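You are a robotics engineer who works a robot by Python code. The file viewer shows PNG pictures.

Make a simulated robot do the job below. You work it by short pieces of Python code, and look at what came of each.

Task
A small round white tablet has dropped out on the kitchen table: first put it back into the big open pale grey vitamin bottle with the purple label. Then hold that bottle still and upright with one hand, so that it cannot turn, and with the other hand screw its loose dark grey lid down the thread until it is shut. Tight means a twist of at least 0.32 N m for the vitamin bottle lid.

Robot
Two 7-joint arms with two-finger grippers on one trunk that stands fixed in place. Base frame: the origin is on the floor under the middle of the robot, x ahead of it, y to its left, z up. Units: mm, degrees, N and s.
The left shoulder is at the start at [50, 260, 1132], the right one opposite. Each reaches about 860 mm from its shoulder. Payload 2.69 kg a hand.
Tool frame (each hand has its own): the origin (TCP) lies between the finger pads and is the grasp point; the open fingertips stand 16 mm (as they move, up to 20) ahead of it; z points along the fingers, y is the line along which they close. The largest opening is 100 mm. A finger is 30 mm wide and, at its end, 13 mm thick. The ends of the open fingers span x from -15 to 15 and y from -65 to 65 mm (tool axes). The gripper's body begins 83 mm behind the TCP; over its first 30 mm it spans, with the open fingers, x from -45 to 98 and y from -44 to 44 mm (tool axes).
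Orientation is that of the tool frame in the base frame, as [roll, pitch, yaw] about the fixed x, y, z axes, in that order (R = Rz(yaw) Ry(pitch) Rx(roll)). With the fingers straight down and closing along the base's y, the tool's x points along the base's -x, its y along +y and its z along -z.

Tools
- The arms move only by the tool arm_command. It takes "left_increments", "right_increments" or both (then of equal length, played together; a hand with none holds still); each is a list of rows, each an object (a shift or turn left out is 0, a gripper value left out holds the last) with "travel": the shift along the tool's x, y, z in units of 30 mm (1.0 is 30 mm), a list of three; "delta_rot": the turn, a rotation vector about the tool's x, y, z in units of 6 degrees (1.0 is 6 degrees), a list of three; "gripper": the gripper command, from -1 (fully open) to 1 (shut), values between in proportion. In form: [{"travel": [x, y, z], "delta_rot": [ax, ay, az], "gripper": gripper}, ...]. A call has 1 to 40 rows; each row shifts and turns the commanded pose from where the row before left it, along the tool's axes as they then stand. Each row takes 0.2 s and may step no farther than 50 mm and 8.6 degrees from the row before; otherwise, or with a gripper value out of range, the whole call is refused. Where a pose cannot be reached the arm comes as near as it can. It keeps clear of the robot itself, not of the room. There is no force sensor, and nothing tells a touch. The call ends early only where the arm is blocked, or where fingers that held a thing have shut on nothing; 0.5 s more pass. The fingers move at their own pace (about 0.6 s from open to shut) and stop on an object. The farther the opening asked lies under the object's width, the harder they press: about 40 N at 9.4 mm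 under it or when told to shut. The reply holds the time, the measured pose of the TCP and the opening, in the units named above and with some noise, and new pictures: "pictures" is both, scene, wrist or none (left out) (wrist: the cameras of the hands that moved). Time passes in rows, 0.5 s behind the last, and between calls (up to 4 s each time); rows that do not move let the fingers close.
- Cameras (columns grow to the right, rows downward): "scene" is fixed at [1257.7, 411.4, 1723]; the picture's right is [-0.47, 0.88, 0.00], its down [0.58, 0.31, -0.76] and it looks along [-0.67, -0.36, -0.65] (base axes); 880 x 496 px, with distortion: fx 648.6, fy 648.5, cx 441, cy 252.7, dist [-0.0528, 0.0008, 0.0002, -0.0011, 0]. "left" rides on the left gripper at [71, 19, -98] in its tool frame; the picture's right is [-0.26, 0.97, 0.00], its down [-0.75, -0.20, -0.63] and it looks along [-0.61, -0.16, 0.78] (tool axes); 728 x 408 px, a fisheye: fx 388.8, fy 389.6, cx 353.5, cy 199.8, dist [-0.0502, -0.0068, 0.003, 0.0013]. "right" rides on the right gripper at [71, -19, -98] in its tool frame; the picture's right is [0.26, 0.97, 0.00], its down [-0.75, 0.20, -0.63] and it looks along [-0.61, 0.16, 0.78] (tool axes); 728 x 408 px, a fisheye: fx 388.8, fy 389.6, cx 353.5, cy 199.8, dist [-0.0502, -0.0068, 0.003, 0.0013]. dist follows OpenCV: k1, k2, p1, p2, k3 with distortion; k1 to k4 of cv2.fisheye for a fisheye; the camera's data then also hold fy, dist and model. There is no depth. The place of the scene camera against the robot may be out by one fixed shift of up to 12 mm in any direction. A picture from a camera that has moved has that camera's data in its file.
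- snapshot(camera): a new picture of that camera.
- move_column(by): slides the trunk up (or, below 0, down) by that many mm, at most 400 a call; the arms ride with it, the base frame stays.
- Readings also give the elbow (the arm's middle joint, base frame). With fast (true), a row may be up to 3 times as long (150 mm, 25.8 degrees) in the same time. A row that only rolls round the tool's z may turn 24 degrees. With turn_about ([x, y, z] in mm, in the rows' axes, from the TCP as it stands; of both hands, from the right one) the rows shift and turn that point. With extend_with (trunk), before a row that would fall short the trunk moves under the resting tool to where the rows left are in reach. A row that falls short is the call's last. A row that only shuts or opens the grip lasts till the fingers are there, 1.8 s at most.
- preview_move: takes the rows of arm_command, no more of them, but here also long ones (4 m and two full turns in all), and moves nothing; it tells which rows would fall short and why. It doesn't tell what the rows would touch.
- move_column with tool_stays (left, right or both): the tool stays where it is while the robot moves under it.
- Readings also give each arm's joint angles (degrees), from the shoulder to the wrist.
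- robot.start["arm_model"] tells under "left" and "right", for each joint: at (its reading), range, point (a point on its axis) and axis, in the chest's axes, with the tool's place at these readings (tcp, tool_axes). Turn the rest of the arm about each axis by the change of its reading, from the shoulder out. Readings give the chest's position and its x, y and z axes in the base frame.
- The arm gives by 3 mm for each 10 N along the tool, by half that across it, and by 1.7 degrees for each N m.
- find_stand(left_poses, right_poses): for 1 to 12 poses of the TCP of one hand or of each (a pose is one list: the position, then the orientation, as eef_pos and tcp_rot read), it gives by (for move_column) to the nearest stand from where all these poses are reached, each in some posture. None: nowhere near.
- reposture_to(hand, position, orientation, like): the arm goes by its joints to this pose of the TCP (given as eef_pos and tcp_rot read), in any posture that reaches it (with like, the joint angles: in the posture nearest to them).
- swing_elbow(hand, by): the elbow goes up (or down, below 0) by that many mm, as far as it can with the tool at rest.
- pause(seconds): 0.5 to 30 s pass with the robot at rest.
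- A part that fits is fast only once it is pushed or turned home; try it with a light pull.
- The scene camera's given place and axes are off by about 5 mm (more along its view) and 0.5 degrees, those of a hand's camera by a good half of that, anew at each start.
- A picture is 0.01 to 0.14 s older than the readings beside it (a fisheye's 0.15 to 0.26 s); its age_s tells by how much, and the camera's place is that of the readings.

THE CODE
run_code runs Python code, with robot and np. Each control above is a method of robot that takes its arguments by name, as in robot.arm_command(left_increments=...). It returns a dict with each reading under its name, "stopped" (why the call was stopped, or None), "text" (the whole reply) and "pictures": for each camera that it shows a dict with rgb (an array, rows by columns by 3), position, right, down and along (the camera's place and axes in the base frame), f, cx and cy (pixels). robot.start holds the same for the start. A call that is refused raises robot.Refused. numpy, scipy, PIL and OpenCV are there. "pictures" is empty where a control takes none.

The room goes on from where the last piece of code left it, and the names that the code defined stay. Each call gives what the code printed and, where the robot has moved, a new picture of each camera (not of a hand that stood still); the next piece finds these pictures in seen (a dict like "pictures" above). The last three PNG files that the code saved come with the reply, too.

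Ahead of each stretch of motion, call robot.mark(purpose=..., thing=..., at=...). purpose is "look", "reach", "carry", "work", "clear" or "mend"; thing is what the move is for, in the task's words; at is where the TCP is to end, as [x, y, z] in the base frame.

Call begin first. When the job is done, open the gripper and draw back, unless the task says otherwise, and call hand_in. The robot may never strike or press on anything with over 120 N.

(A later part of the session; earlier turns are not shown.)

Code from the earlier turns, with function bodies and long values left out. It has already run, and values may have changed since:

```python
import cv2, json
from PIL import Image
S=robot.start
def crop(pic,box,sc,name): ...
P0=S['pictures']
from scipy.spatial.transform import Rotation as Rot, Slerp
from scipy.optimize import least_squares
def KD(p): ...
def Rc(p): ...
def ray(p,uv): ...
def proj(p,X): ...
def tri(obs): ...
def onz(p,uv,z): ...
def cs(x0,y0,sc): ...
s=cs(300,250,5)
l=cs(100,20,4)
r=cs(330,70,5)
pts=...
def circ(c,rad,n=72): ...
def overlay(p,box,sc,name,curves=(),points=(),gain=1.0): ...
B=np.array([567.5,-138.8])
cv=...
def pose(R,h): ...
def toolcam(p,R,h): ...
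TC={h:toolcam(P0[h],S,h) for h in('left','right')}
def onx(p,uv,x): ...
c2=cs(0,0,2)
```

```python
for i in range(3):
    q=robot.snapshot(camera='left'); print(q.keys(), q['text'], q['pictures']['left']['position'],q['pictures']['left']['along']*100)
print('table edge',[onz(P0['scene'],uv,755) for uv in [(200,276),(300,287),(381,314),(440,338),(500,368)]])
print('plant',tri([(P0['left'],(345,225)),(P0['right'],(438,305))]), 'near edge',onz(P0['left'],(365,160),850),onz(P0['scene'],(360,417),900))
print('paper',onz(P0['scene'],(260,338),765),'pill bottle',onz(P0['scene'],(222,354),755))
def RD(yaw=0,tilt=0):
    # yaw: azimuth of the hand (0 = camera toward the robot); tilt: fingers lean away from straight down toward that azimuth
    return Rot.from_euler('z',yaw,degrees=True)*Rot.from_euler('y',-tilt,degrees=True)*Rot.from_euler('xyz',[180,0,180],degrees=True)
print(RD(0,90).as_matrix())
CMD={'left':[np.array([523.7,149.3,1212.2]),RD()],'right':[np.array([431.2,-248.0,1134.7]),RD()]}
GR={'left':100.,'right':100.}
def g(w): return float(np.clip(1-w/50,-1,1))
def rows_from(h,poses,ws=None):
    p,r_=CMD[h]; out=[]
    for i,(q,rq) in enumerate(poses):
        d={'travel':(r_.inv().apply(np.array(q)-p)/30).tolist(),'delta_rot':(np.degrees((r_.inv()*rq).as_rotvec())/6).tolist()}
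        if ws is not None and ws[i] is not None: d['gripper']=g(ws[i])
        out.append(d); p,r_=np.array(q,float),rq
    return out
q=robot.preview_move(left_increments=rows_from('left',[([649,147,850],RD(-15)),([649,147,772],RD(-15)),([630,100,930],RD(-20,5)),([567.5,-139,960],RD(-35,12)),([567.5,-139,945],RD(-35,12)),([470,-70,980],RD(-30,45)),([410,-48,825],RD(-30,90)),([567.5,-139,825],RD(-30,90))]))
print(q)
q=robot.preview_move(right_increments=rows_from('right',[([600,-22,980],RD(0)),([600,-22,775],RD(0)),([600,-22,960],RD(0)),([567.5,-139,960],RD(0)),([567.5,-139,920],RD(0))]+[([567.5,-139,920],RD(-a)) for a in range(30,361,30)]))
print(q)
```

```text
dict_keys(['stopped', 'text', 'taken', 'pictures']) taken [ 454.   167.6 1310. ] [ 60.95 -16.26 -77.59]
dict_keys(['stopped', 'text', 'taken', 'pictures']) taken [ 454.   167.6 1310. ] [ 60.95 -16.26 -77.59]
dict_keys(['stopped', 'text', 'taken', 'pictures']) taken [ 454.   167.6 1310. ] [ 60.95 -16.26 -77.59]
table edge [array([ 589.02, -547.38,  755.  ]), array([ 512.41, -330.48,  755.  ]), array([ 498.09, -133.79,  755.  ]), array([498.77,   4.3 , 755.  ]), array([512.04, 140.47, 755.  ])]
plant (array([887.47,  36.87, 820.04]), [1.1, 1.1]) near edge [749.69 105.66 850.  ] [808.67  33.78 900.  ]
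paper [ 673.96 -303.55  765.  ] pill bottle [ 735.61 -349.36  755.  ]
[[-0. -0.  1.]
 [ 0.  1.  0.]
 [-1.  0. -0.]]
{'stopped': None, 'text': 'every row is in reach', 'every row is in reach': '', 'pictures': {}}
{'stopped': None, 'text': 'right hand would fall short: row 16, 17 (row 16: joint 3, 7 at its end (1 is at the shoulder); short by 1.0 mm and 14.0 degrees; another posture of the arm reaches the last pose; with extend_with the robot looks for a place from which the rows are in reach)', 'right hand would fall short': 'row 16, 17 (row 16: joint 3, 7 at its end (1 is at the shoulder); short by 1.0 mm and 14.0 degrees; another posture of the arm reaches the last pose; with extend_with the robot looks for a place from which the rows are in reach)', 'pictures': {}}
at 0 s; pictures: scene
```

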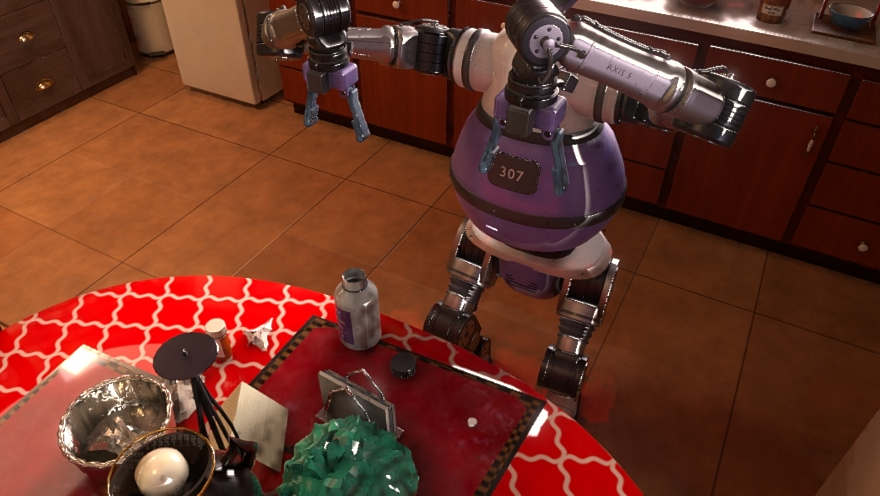

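```python
from scipy.interpolate import PchipInterpolator
def path(h,wps,step=38,rstep=7.5,n=None,ease=True):
    ps=[CMD[h][0]]+[np.array(w[0],float) for w in wps]; rs=[CMD[h][1]]+[w[1] for w in wps]
    u=[0]
    for i in range(1,len(ps)):
        u.append(u[-1]+max(np.linalg.norm(ps[i]-ps[i-1])/step,np.degrees((rs[i-1].inv()*rs[i]).magnitude())/rstep,1e-3))
    fp=PchipInterpolator(u,np.array(ps)); fr=Slerp(u,Rot.concatenate(rs))
    uu=np.linspace(0,u[-1],400); uu[-1]=u[-1]; pp=fp(uu); rr=fr(uu)
    ds=np.maximum(np.linalg.norm(np.diff(pp,axis=0),axis=1)/step,np.degrees((rr[:-1].inv()*rr[1:]).magnitude())/rstep)+1e-9
    ss=np.r_[0,np.cumsum(ds)]; L=ss[-1]
    if n is None: n=int(np.ceil(L))+(2 if ease else 0)
    w=np.ones(n)
    if ease and n>=4: w[[0,-1]]=1/3; w[[1,-2]]=2/3
    t=np.clip(np.interp(np.cumsum(w)/w.sum()*L,ss,uu),0,u[-1])
    return [(fp(x),fr(x)) for x in t]
LOG=[]
def show(R,hs=('left','right')):
    for h in hs:
        p,r_=pose(R,h); e=np.degrees((r_*CMD[h][1].inv()).as_rotvec())
        print(h,'pos',p,'err',p-CMD[h][0],'roterr(base)',e,'w',R[h+'_grip_width'],'j',R[h+'_joint angles'],'elbow',R[h+'_elbow'])
    print('t',R['time'],'chest',R['chest position'],'stopped',R['stopped'])
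def go(left=None,right=None,lw=None,rw=None,pictures='both',**kw):
    a={}
    for h,ps,w in(('left',left,lw),('right',right,rw)):
        if ps is None: continue
        if w is not None and np.isscalar(w): w=[w]*len(ps)
        a[h+'_increments']=rows_from(h,ps,w)
    R=robot.arm_command(pictures=pictures,**a,**kw)
    for h,ps,w in(('left',left,lw),('right',right,rw)):
        if ps is None: continue
        CMD[h]=[np.array(ps[-1][0],float),ps[-1][1]]
        if w is not None: GR[h]=w if np.isscalar(w) else w[-1]
    LOG.append((R,{h:list(CMD[h]) for h in CMD})); show(R)
    if R['stopped']: print(R['text'])
    return R
robot.mark(purpose='reach',thing='white tablet',at=[649,147,774])
R1=go(left=path('left',[([640,147,920],RD(-12)),([649,147,815],RD(-15))]),lw=36)
print(R1['text'])
```

```text
left pos [647.1 147.2 813.1] err [-1.9  0.2 -1.9] roterr(base) [-0.04  0.22 -0.2 ] w 35.5 j [82.8, 10.3, -99.8, 42.9, 93.4, -77.5, 17.7] elbow [373.7, 299.2, 1089.9]
right pos [ 431.2 -247.6 1134.2] err [ 0.   0.4 -0.5] roterr(base) [-0. -0.  0.] w 100.0 j [104.8, 47.7, -72.1, 103.4, -72.2, 115.1, -118.7] elbow [279.8, -492.4, 1196.9]
t 3.2 chest [-1.2, -0.3, 1131.7] stopped None
time: 3.2
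left_eef_pos: [647.1, 147.2, 813.1]
left_tcp_rot: [-179.9, -0.2, 164.8]
left_grip_width: 35.5
left_joint angles: [82.8, 10.3, -99.8, 42.9, 93.4, -77.5, 17.7]
left_elbow: [373.7, 299.2, 1089.9]
right_eef_pos: [431.2, -247.6, 1134.2]
right_tcp_rot: [180.0, 0.0, -180.0]
right_grip_width: 100.0
right_joint angles: [104.8, 47.7, -72.1, 103.4, -72.2, 115.1, -118.7]
right_elbow: [279.8, -492.4, 1196.9]
left joints allow a turn about the tool's z of: [190.0, -150.0]
trunk travel left (down, up): [-190.0, 133.0]
chest position: [-1.2, -0.3, 1131.7]
chest axes: [[1.0, 0.0, -0.0002], [0.0, 1.0, 0.0], [0.0002, 0.0, 1.0]]
at 3 s; pictures: scene, left
```

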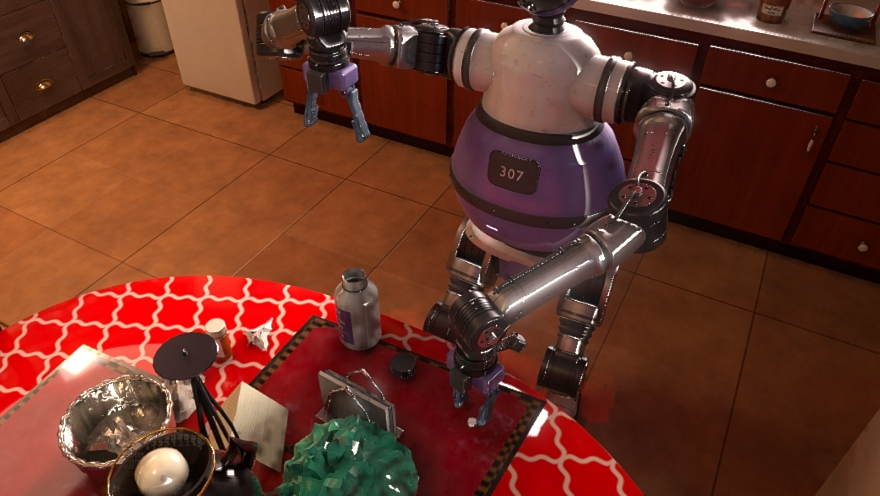

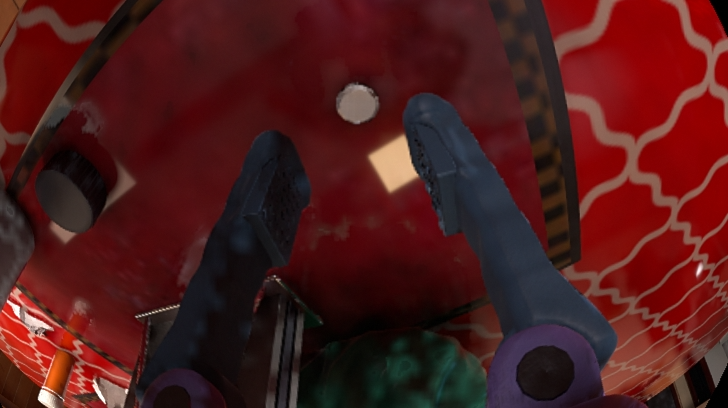

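```python
def snap(c,n=1):
    ps=[robot.snapshot(camera=c)['pictures'][c] for i in range(n)]
    q=dict(ps[-1]); q['rgb']=np.mean([p['rgb'] for p in ps],0).round().astype(np.uint8); return q
P1={'left':snap('left',3),'scene':snap('scene',3)}
print(P1['left']['position'],R1['pictures']['left']['position'],seen['left']['position'])
tc=toolcam(R1['pictures']['left'],R1,'left'); print(tc['position'],tc['along']*100,tc['right']*100)
print(tri([(P0['scene'],pts['tab'][0]),(P1['left'],(356.5,105))]),tri([(P0['left'],pts['tab'][1]),(P1['left'],(356.5,105))]),tri([(P0['right'],pts['tab'][2]),(P1['left'],(356.5,105))]))
T=onz(P1['left'],(356.5,105),761); print(T)
overlay(P1['left'],(310,60,410,150),10,'a.png',[circ(T,8.5),circ([T[0],T[1],755],8.5)],gain=1.3)
overlay(P1['left'],(0,110,160,270),6,'b.png',[circ([600.3,-22,775],24),circ([600.3,-22,755],24)],gain=1.8)
overlay(P1['scene'],(430,350,520,440),11,'c.png',points=[pose(R1,'left')[0]+pose(R1,'left')[1].apply(v) for v in ([0,24,19],[0,-24,19])]+[T],gain=1.5);
```

```text
[585.6 183.2 913.5] [585.6 183.2 913.5] [585.6 183.2 913.5]
[  69.14   18.44 -100.19] [-60.9  -16.27  77.64] [-25.79  96.61   0.02]
(array([647.69, 147.76, 760.22]), [0.4, 0.4]) (array([651.05, 146.62, 753.05]), [0.5, 0.5]) (array([650.2 , 147.19, 757.44]), [1.4, 1.4])
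[647.32 148.36 761.  ]
at 3 s; pictures: a.png, b.png, c.png
```

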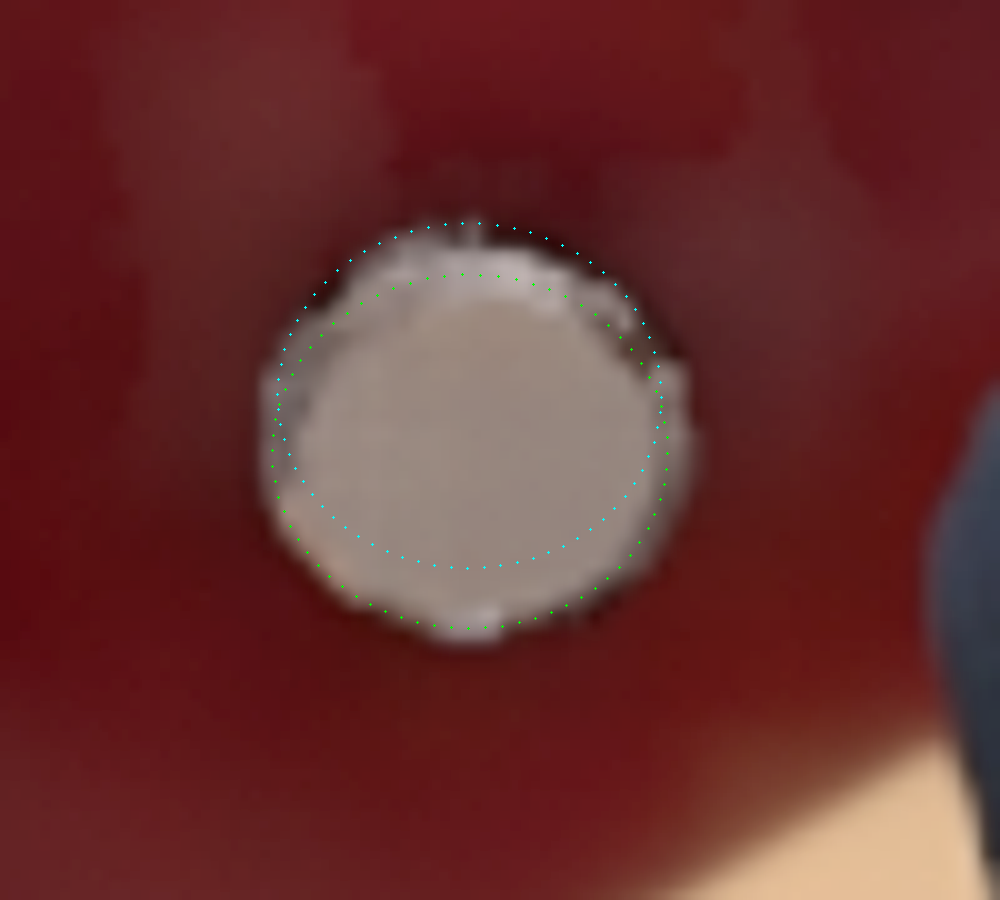

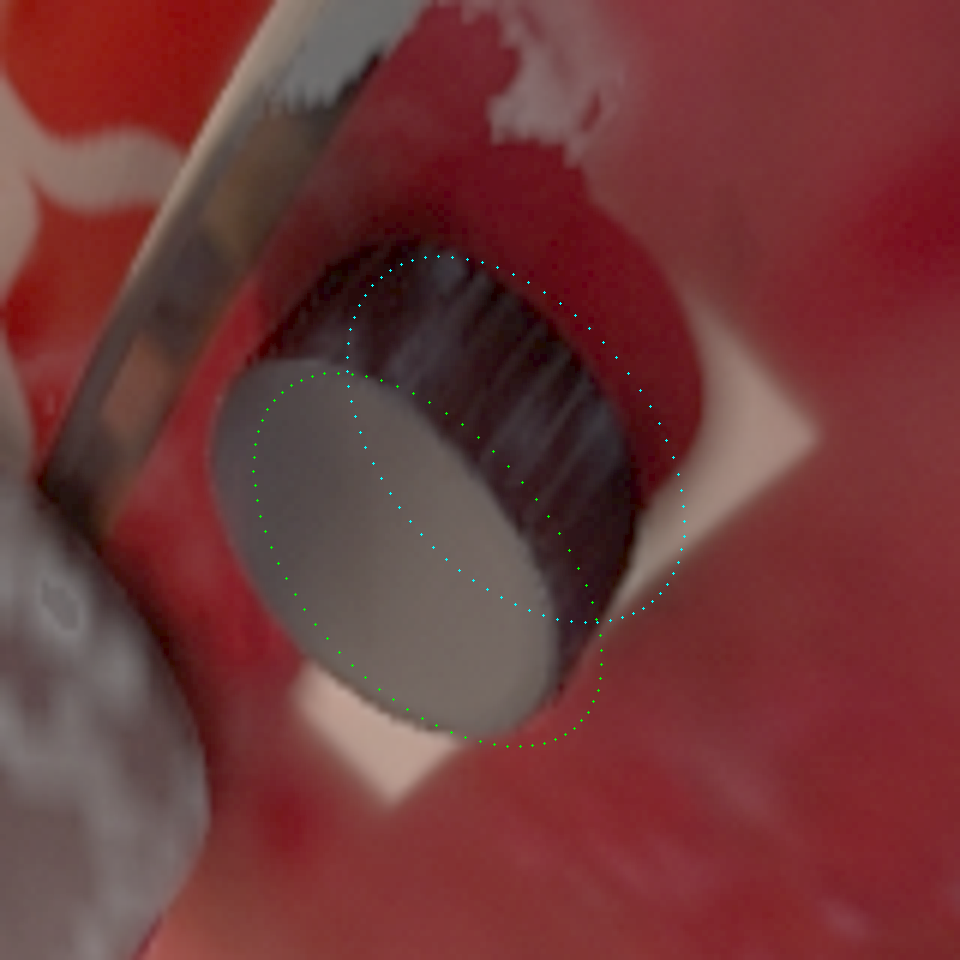

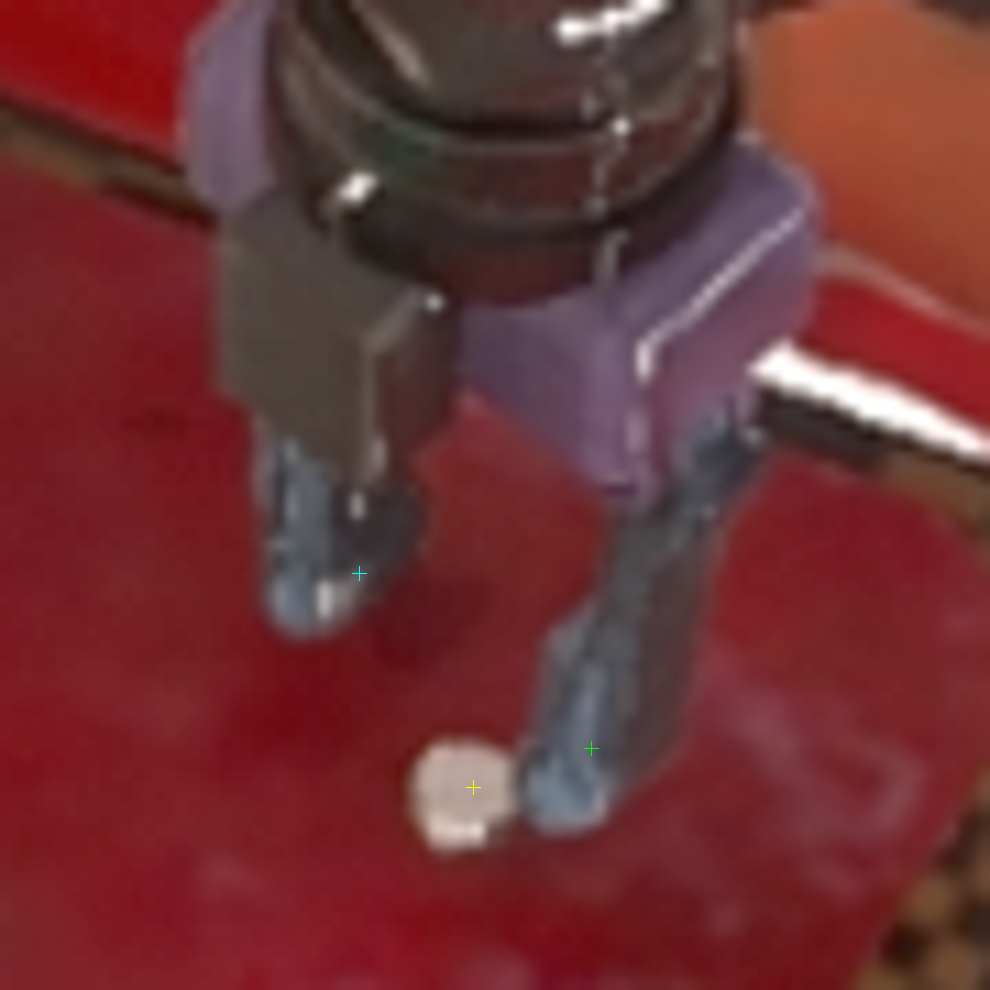

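```python
def ortho(p,z,x0=450,x1=1000,y0=-550,y1=550,res=1.0):
    xs=np.arange(x0,x1,res); ys=np.arange(y0,y1,res); X,Y=np.meshgrid(xs,ys,indexing='ij')
    uv=proj(p,np.c_[X.ravel(),Y.ravel(),np.full(X.size,z)]).reshape(*X.shape,2).astype(np.float32)
    return cv2.remap(p['rgb'],uv[...,0],uv[...,1],cv2.INTER_CUBIC)
views=[('scene',P0['scene']),('left',P0['left']),('right',P0['right']),('left',P1['left'])]
O=[ortho(p,753) for n,p in views]
Image.fromarray(np.vstack([O[0],O[1]])).save('a.png');Image.fromarray(np.vstack([O[2],O[3]])).save('b.png')
overlay(P1['left'],(130,70,640,408),3,'c.png',gain=1.8);
```

```text
at 3 s; pictures: a.png, b.png, c.png
```

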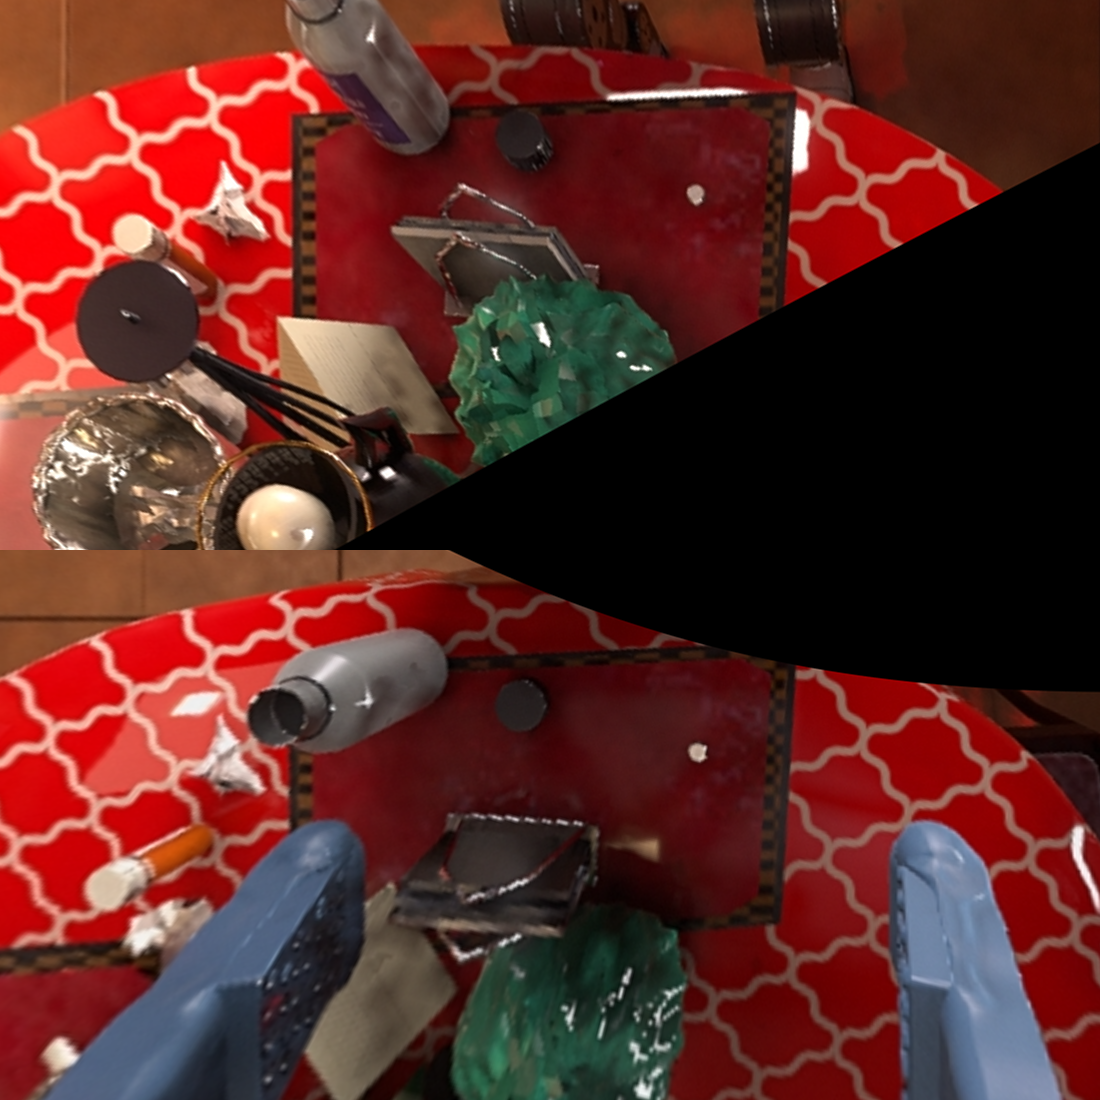

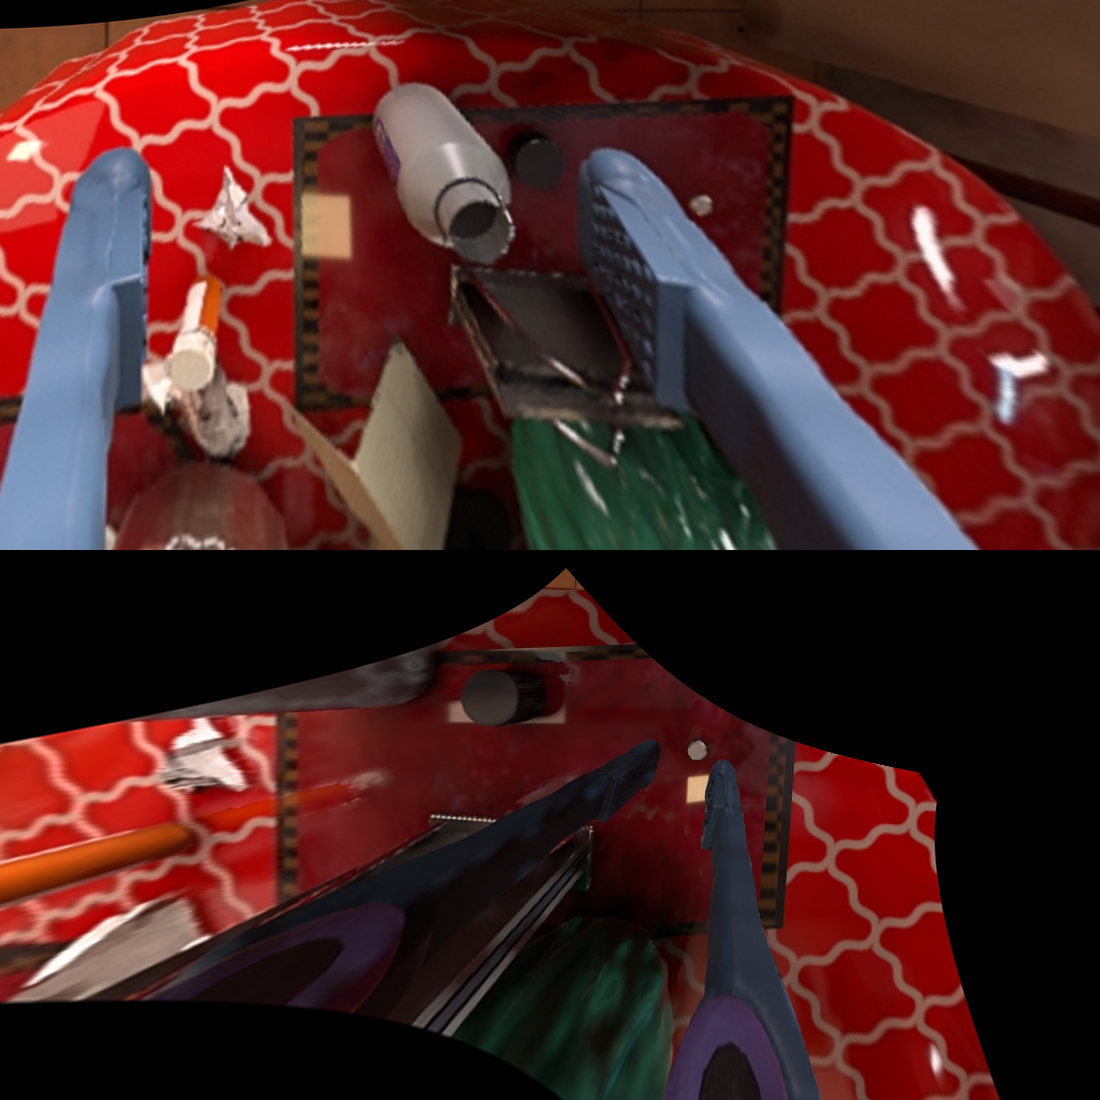

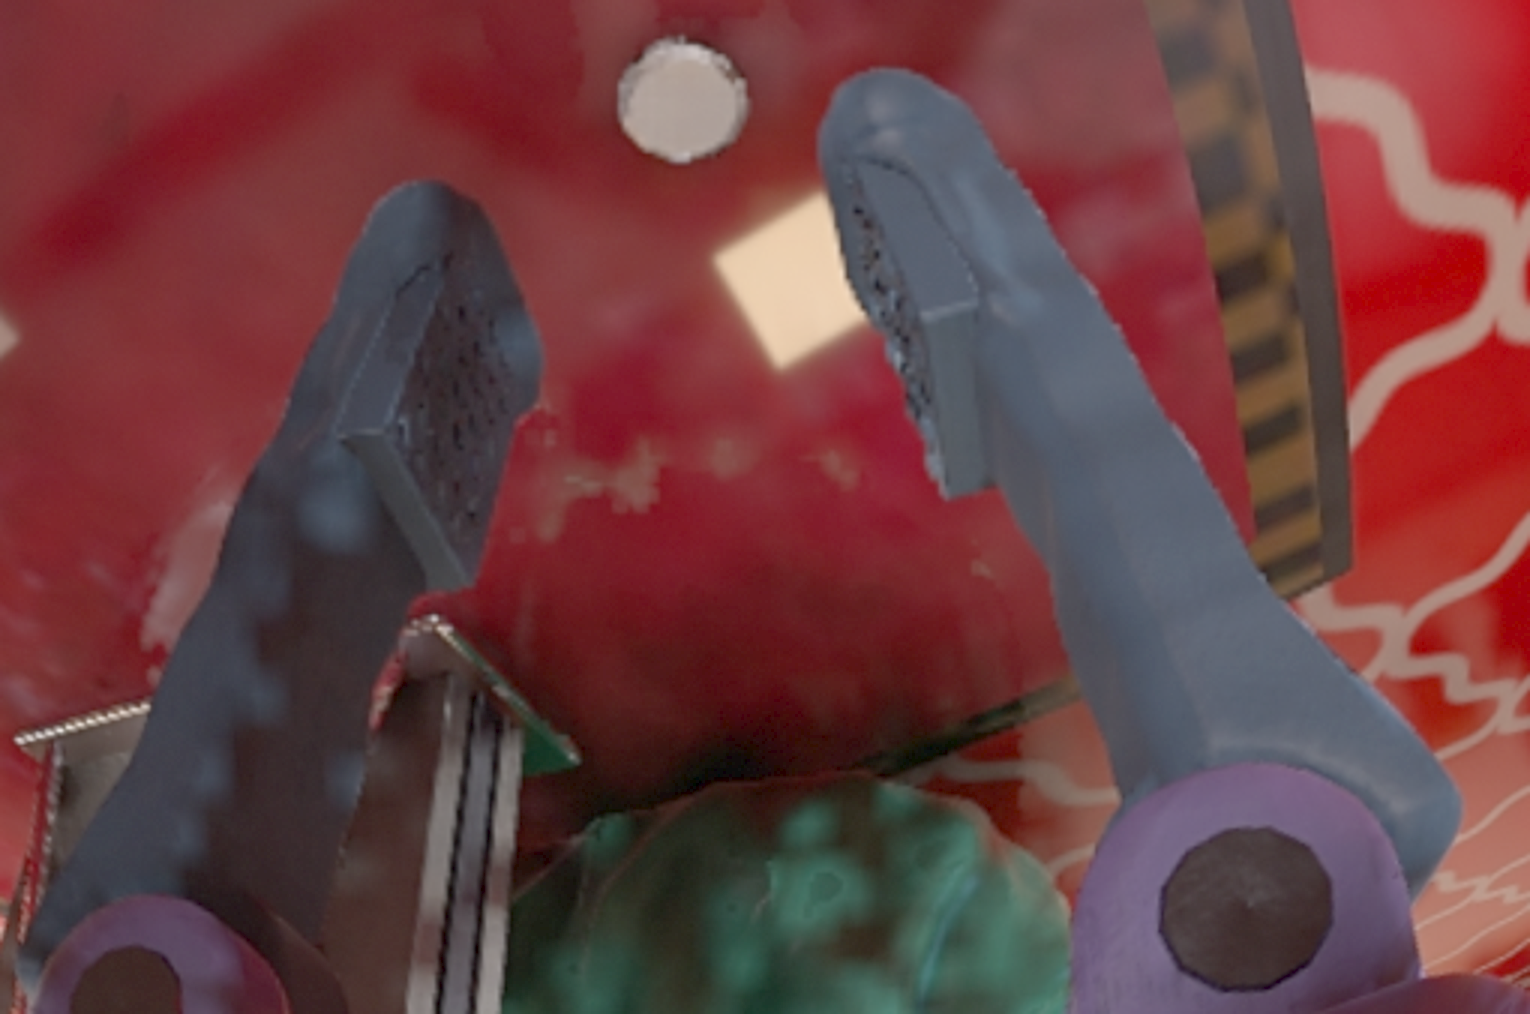

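```python
def corr(p,x):
    q=dict(p); M=Rc(p); q['position']=p['position']+M.T@x[:3]
    M2=Rot.from_rotvec(np.radians(x[3:6])).as_matrix()@M
    q['right'],q['down'],q['along']=M2
    q['f']=p['f']*(1+x[6]/100); q['fy']=p['fy']*(1+x[6]/100); q['cx']=p['cx']+x[7]; q['cy']=p['cy']+x[8]
    return q
def patch(p,c,z,h):
    o=ortho(p,z,c[0]-h,c[0]+h+0.5,c[1]-h,c[1]+h+0.5)
    a=o[...,1].astype(np.float32)
    return cv2.GaussianBlur(a,(0,0),1.2)-cv2.GaussianBlur(a,(0,0),7),o
def match(pa,pb,c,z,h=20,sr=14):
    a,oa=patch(pa,c,z,h+sr); b,ob=patch(pb,c,z,h+sr); a=a[sr:-sr,sr:-sr]
    if (ob[sr:-sr,sr:-sr].sum(2)==0).any() or (oa[sr:-sr,sr:-sr].sum(2)==0).any(): return None
    m=cv2.matchTemplate(b,a,cv2.TM_CCOEFF_NORMED); i,j=np.unravel_index(m.argmax(),m.shape)
    if m.max()<0.8 or i in(0,2*sr) or j in(0,2*sr): return None
    di=0.5*(m[i-1,j]-m[i+1,j])/(m[i-1,j]-2*m[i,j]+m[i+1,j]); dj=0.5*(m[i,j-1]-m[i,j+1])/(m[i,j-1]-2*m[i,j]+m[i,j+1])
    return proj(pb,[c[0]+i+di-sr,c[1]+j+dj-sr,z])[0]
# junctions of the cloth pattern, (col,row) in the warp of the given view
J=[(1,862,182),(1,832,305),(1,990,215),(1,805,432),(1,850,510),(1,1035,290),(1,910,255),(1,200,115),(1,283,57),(1,55,158),(1,135,180),(1,160,240),(1,490,80),(1,600,60),(1,740,535),(1,100,310),(1,265,160),(2,160,50),(2,385,60),(3,878,384),(3,955,335),(3,925,460),(3,1000,415),(3,790,235),(0,930,150),(0,265,290),(0,815,210),(0,815,260)]
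J=[(v,np.array([450.+r_,-550.+c_]),0) for v,c_,r_ in J]
J+=[(v,np.array([450.+r_,-550.+c_]),1) for v,c_,r_ in [(0,310,130),(0,305,190),(0,305,280),(0,772,115),(0,772,170),(0,770,220),(0,768,270),(1,760,355),(2,315,390)]]
CX={k:np.zeros(9) for k in('scene','left','right')}; ZZ=np.array([753.,755.])
def getobs():
    obs=[]
    cvs=[corr(p,CX[n]) for n,p in views]
    for k,(v,c,lv) in enumerate(J):
        for i,p in enumerate(cvs):
            uv=match(cvs[v],p,c,ZZ[lv])
            if uv is not None: obs.append((k,i,uv))
    return obs
def BA(obs,extra=None):
    names=['scene','left','right']; nv=len(views)
    def unpack(x): return {n:x[9*i:9*i+9] for i,n in enumerate(names)},x[27:29],x[29:29+6*nv].reshape(nv,6),x[29+6*nv:].reshape(-1,2)
    def f(x):
        cx,zz,dv,xy=unpack(x); res=[]
        for i,(n,p) in enumerate(views):
            q=corr(p,cx[n]+np.r_[dv[i],0,0,0]); o=[a for a in obs if a[1]==i]
            if o: res.append(((proj(q,[[*xy[k],zz[J[k][2]]] for k,_,_ in o])-np.array([a[2] for a in o]))/0.3).ravel())
        res.append(cx['scene']/np.array([7,7,9,.4,.4,.4,.4,2,2]))
        for n in names[1:]: res.append(cx[n]/np.array([2,2,2.5,.25,.25,.25,.4,2,2]))
        res.append((dv/np.array([.4,.4,.4,.05,.05,.05])).ravel())
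        if extra: res.append(extra(cx))
        return np.concatenate(res)
    x0=np.r_[np.concatenate([CX[n] for n in names]),ZZ,np.zeros(6*nv),np.concatenate([j[1] for j in J])]
    s_=least_squares(f,x0,loss='soft_l1'); cx,zz,dv,xy=unpack(s_.x)
    sd=np.sqrt(np.diag(np.linalg.pinv(s_.jac.T@s_.jac)))
    print('rms px',np.sqrt(np.mean((s_.fun[:2*len(obs)]*0.3)**2)),'z',zz,sd[27:29])
    for i,n in enumerate(names): print(n,cx[n],'sd',sd[9*i:9*i+9])
    print(dv)
    return cx,zz,dv
obs=getobs(); print(len(obs),[sum(o[1]==i for o in obs) for i in range(len(views))])
CX,ZZ,DV=BA(obs); obs=getobs(); CX,ZZ,DV=BA(obs)
V=[corr(p,CX[n]+np.r_[DV[i],0,0,0]) for i,(n,p) in enumerate(views)]
print('tab',tri([(V[0],(471.7,421.1)),(V[1],pts['tab'][1]),(V[2],pts['tab'][2]),(V[3],(357,104.8))]))
print('lid',tri([(V[i],pts['lid'][i]) for i in range(3)]+[(V[3],(63.7,200.7))]))
print('mouth',tri([(V[i],pts['mouth'][i]) for i in range(3)]))
c3=cs(130,70,3)
for n,uv,x in [('A near',(381,432),9.6),('A far',(474,582),-9.6),('B near',(922,318),9.6),('B far',(945,497),-9.6),('pivB',(1247,908),20)]:
    print(n,onx(TC['left'],c3(*uv),x),onx(corr(TC['left'],CX['left']),c3(*uv),x))
```

```text
70 [17, 24, 19, 10]
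code10:47: RuntimeWarning: invalid value encountered in sqrt
  sd=np.sqrt(np.diag(np.linalg.pinv(s_.jac.T@s_.jac)))
rms px 0.13916937575324367 z [755.57 757.1 ] [2.86 2.84]
scene [-0.42 -0.57 -2.33 -0.01 -0.14  0.09  0.07  0.48  0.41] sd [4.34 4.58 5.   0.23 0.23 0.17 0.37 1.87 1.89]
left [ 0.08  0.03  3.76 -0.12  0.02  0.11 -0.24 -1.82 -0.25] sd [1.64 1.68 3.21 0.19 0.22 0.17 0.25 1.46 1.18]
right [ 1.17  0.16 -2.2   0.01 -0.09  0.07 -0.36 -0.72 -0.36] sd [2.04 1.68 3.07 0.19 0.22 0.16 0.37 1.47 1.25]
[[-0.   -0.   -0.   -0.   -0.    0.  ]
 [-0.02 -0.08 -0.01 -0.03  0.07 -0.09]
 [ 0.04  0.01 -0.04  0.   -0.    0.  ]
 [ 0.02  0.09  0.06  0.02 -0.07  0.16]]
rms px 0.11538716648710562 z [756.96 758.39] [2.54 2.52]
scene [-1.18  0.21 -1.23 -0.08 -0.23  0.16  0.07  0.77  0.44] sd [4.31 4.31 4.83 0.23 0.24 0.17 0.36 1.98 1.9 ]
left [-0.15  0.26  2.37 -0.16 -0.02  0.12 -0.17 -2.09 -0.36] sd [1.69 1.68 2.78 0.19 0.22 0.18 0.21 1.51 1.13]
right [ 2.19  0.17 -1.31  0.05 -0.09  0.09 -0.52 -0.79 -0.32] sd [2.43 1.68 2.52 0.19 0.22 0.16 0.4  1.49 1.25]
[[-0.    0.   -0.   -0.   -0.    0.  ]
 [-0.03 -0.1  -0.05 -0.04  0.09 -0.1 ]
 [ 0.06  0.01 -0.03  0.   -0.    0.  ]
 [ 0.02  0.11  0.1   0.03 -0.1   0.24]]
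tab (array([646.74, 149.6 , 764.65]), [0.1, 0.4, 0.4, 0.2])
lid (array([598.81, -18.09, 778.01]), [0.8, 0.3, 0.9, 0.6])
mouth (array([ 566.93, -134.96,  922.95]), [0.3, 0.3, 0.4])
A near [  9.6  -25.26 -17.76] [  9.6  -24.02 -18.2 ]
A far [ -9.6  -23.11 -20.13] [ -9.6  -22.12 -19.98]
B near [  9.6   24.81 -17.83] [  9.6  24.7 -18.1]
B far [ -9.6   24.23 -20.48] [ -9.6   24.26 -20.25]
pivB [ 20.    32.11 -78.76] [ 20.    31.5  -77.71]
at 3 s; pictures: none, as the robot has not moved
```

```python
R2=go(left=[([648,148.5,798],RD(-15)),([647.5,149,784],RD(-15)),([647.5,149,778.5],RD(-15)),([647.5,149,776.5],RD(-15))],lw=36)
P2={'left':snap('left',3),'scene':snap('scene',3)}
print(P2['left']['position'],R2['pictures']['left']['position'],P2['left']['position']-P1['left']['position'])
overlay(P2['left'],(230,70,480,290),5,'a.png',gain=1.8)
overlay(P2['scene'],(430,360,520,450),11,'b.png',gain=1.5);
```

```text
left pos [647.3 148.3 778.9] err [-0.2 -0.7  2.4] roterr(base) [ 0.  0. -0.] w 35.5 j [79.2, 8.8, -99.5, 39.0, 91.9, -74.8, 15.8] elbow [372.0, 292.8, 1065.8]
right pos [ 430.9 -248.8 1134.9] err [-0.3 -0.8  0.2] roterr(base) [ 0.  -0.1  0. ] w 100.0 j [104.7, 47.7, -72.1, 103.4, -72.2, 115.1, -118.7] elbow [279.8, -492.4, 1196.9]
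t 4.3 chest [-1.8, -0.5, 1133.6] stopped None
[584.6 185.6 877.4] [584.6 185.6 877.4] [ -1.    2.4 -36.1]
at 4 s; pictures: scene, left, a.png, b.png
```

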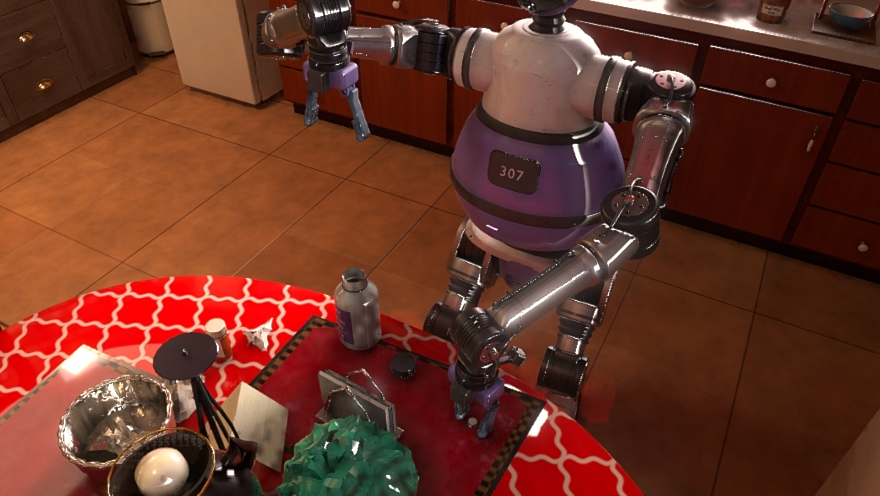

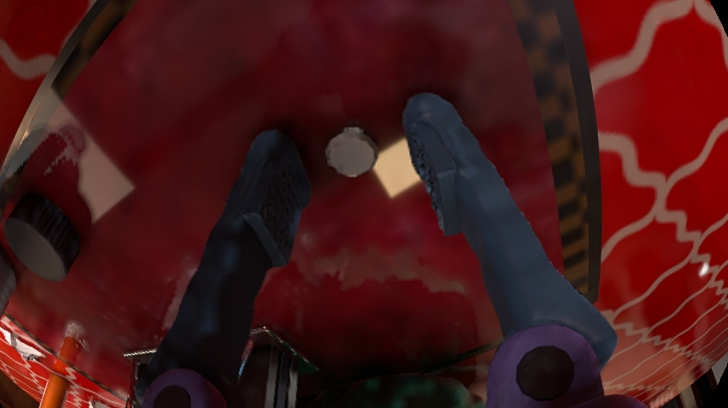

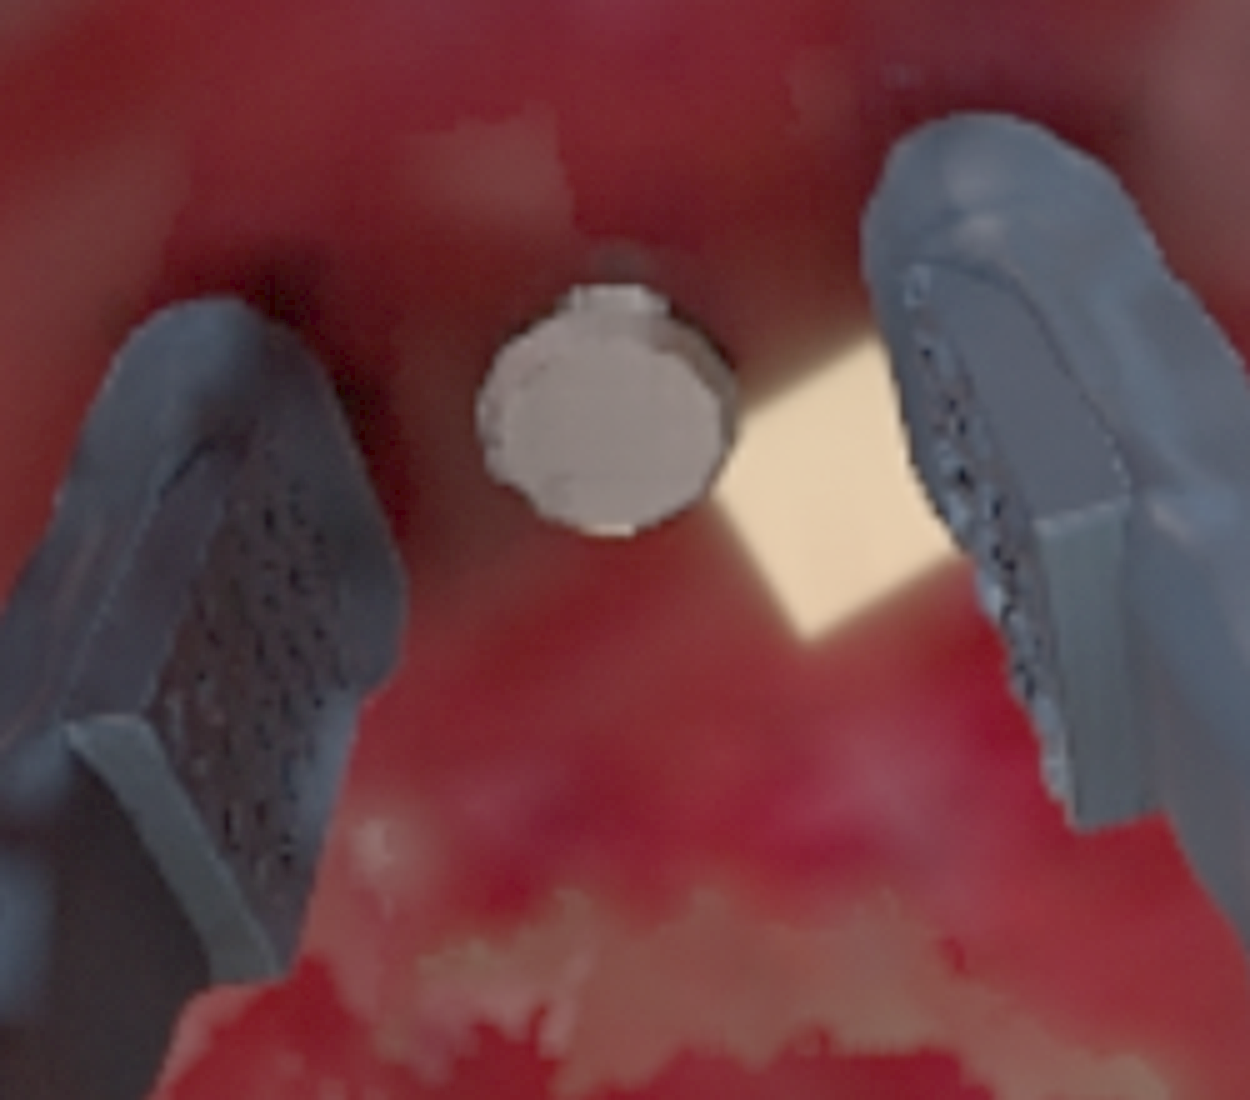

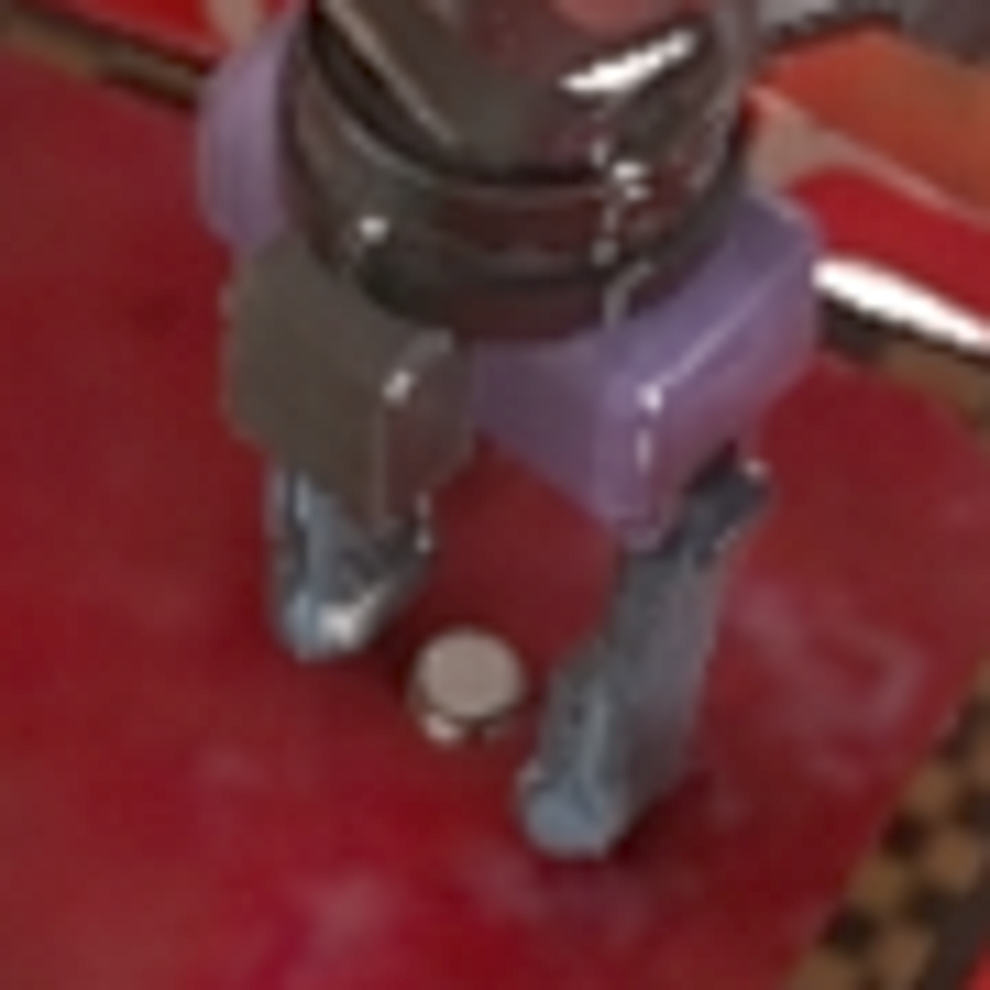

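```python
R3=go(left=[([647.5,149,777],RD(-15))]*4,lw=[26,18,12,12])
overlay(snap('left',2),(230,70,480,290),5,'a.png',gain=1.8);
```

```text
left pos [646.9 149.  782.2] err [-0.6  0.   5.2] roterr(base) [-0.1  -0.39 -0.1 ] w 12.1 j [79.4, 9.3, -99.4, 40.0, 91.8, -74.5, 16.2] elbow [374.6, 292.4, 1066.1]
right pos [ 430.7 -249.  1135. ] err [-0.5 -1.   0.3] roterr(base) [ 0.  -0.1  0. ] w 100.0 j [104.8, 47.7, -72.1, 103.4, -72.2, 115.1, -118.7] elbow [279.8, -492.4, 1196.9]
t 5.9 chest [-2.0, -0.6, 1133.5] stopped None
at 6 s; pictures: scene, left, a.png
```

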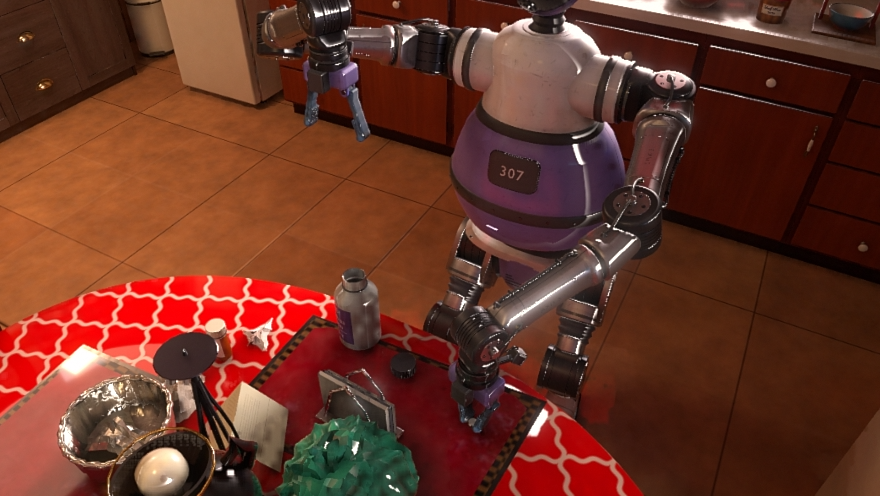

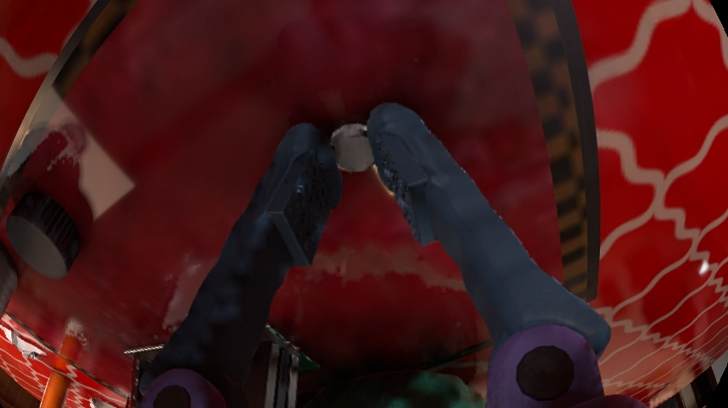

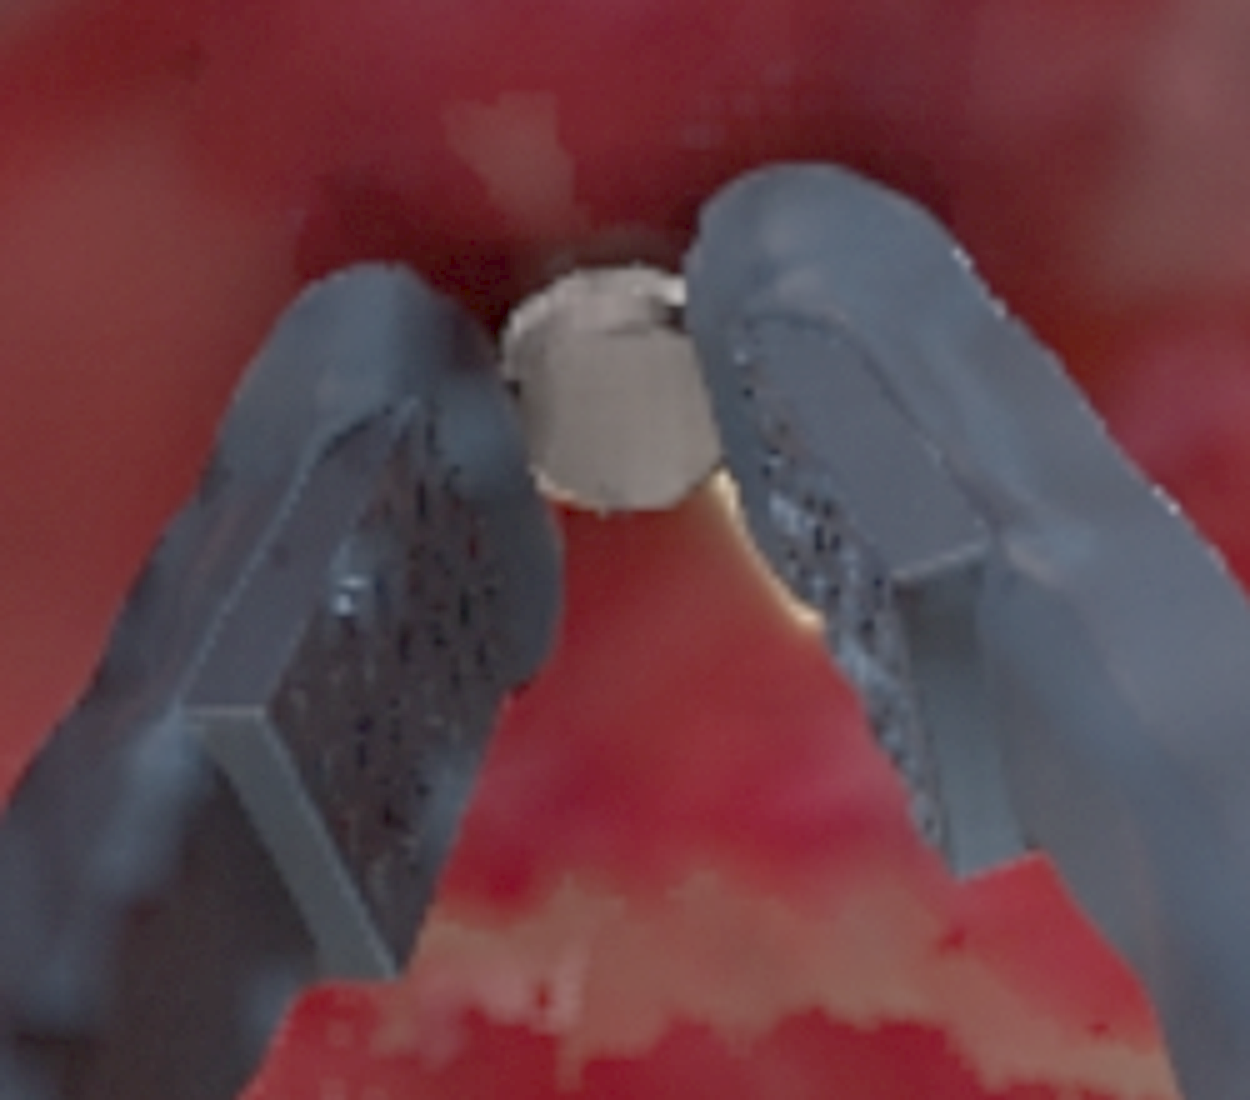

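```python
P3={'left':snap('left',4),'scene':snap('scene',4),'right':snap('right',4)}
for P in (P1,P2,P3): print(P['left']['position'],P['left']['along']*100,P['left']['right']*100)
print(R3['pictures']['left']['position'])
print(R3['text'])
a=overlay(P2['scene'],(440,390,510,450),10,'b.png',gain=1.6);b=overlay(P3['scene'],(440,390,510,450),10,'b.png',gain=1.6)
c=overlay(P0['scene'],(440,390,510,450),10,'b.png',gain=1.6);d=overlay(P3['right'],(505,170,575,230),10,'b.png',gain=1.6)
Image.fromarray(np.vstack([np.hstack([a,b]),np.hstack([c,d])])).save('b.png')
a=overlay(P2['left'],(310,105,400,195),9,'a.png',gain=1.8);b=overlay(P3['left'],(310,105,400,195),9,'a.png',gain=1.8)
Image.fromarray(np.hstack([a,b])).save('a.png')
overlay(R3['pictures']['left'],(310,105,400,195),9,'c.png',gain=1.8);
```

```text
[585.6 183.2 913.5] [ 54.21 -31.73 -77.82] [50.22 86.47 -0.28]
[584.6 185.6 877.4] [ 54.47 -31.47 -77.73] [50.06 86.57  0.03]
[583.3 185.7 879.6] [ 54.91 -31.66 -77.34] [49.99 86.61  0.04]
[583.3 185.7 879.6]
time: 5.9
left_eef_pos: [646.9, 149.0, 782.2]
left_tcp_rot: [-180.0, 0.4, 164.9]
left_grip_width: 12.1
left_joint angles: [79.4, 9.3, -99.4, 40.0, 91.8, -74.5, 16.2]
left_elbow: [374.6, 292.4, 1066.1]
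right_eef_pos: [430.7, -249.0, 1135.0]
right_tcp_rot: [180.0, 0.1, -180.0]
right_grip_width: 100.0
right_joint angles: [104.8, 47.7, -72.1, 103.4, -72.2, 115.1, -118.7]
right_elbow: [279.8, -492.4, 1196.9]
left joints allow a turn about the tool's z of: [180.0, -150.0]
trunk travel left (down, up): [-190.0, 133.0]
chest position: [-2.0, -0.6, 1133.5]
chest axes: [[1.0, 0.0, 0.0012], [0.0, 1.0, 0.0003], [-0.0012, -0.0003, 1.0]]
at 6 s; pictures: b.png, a.png, c.png
```

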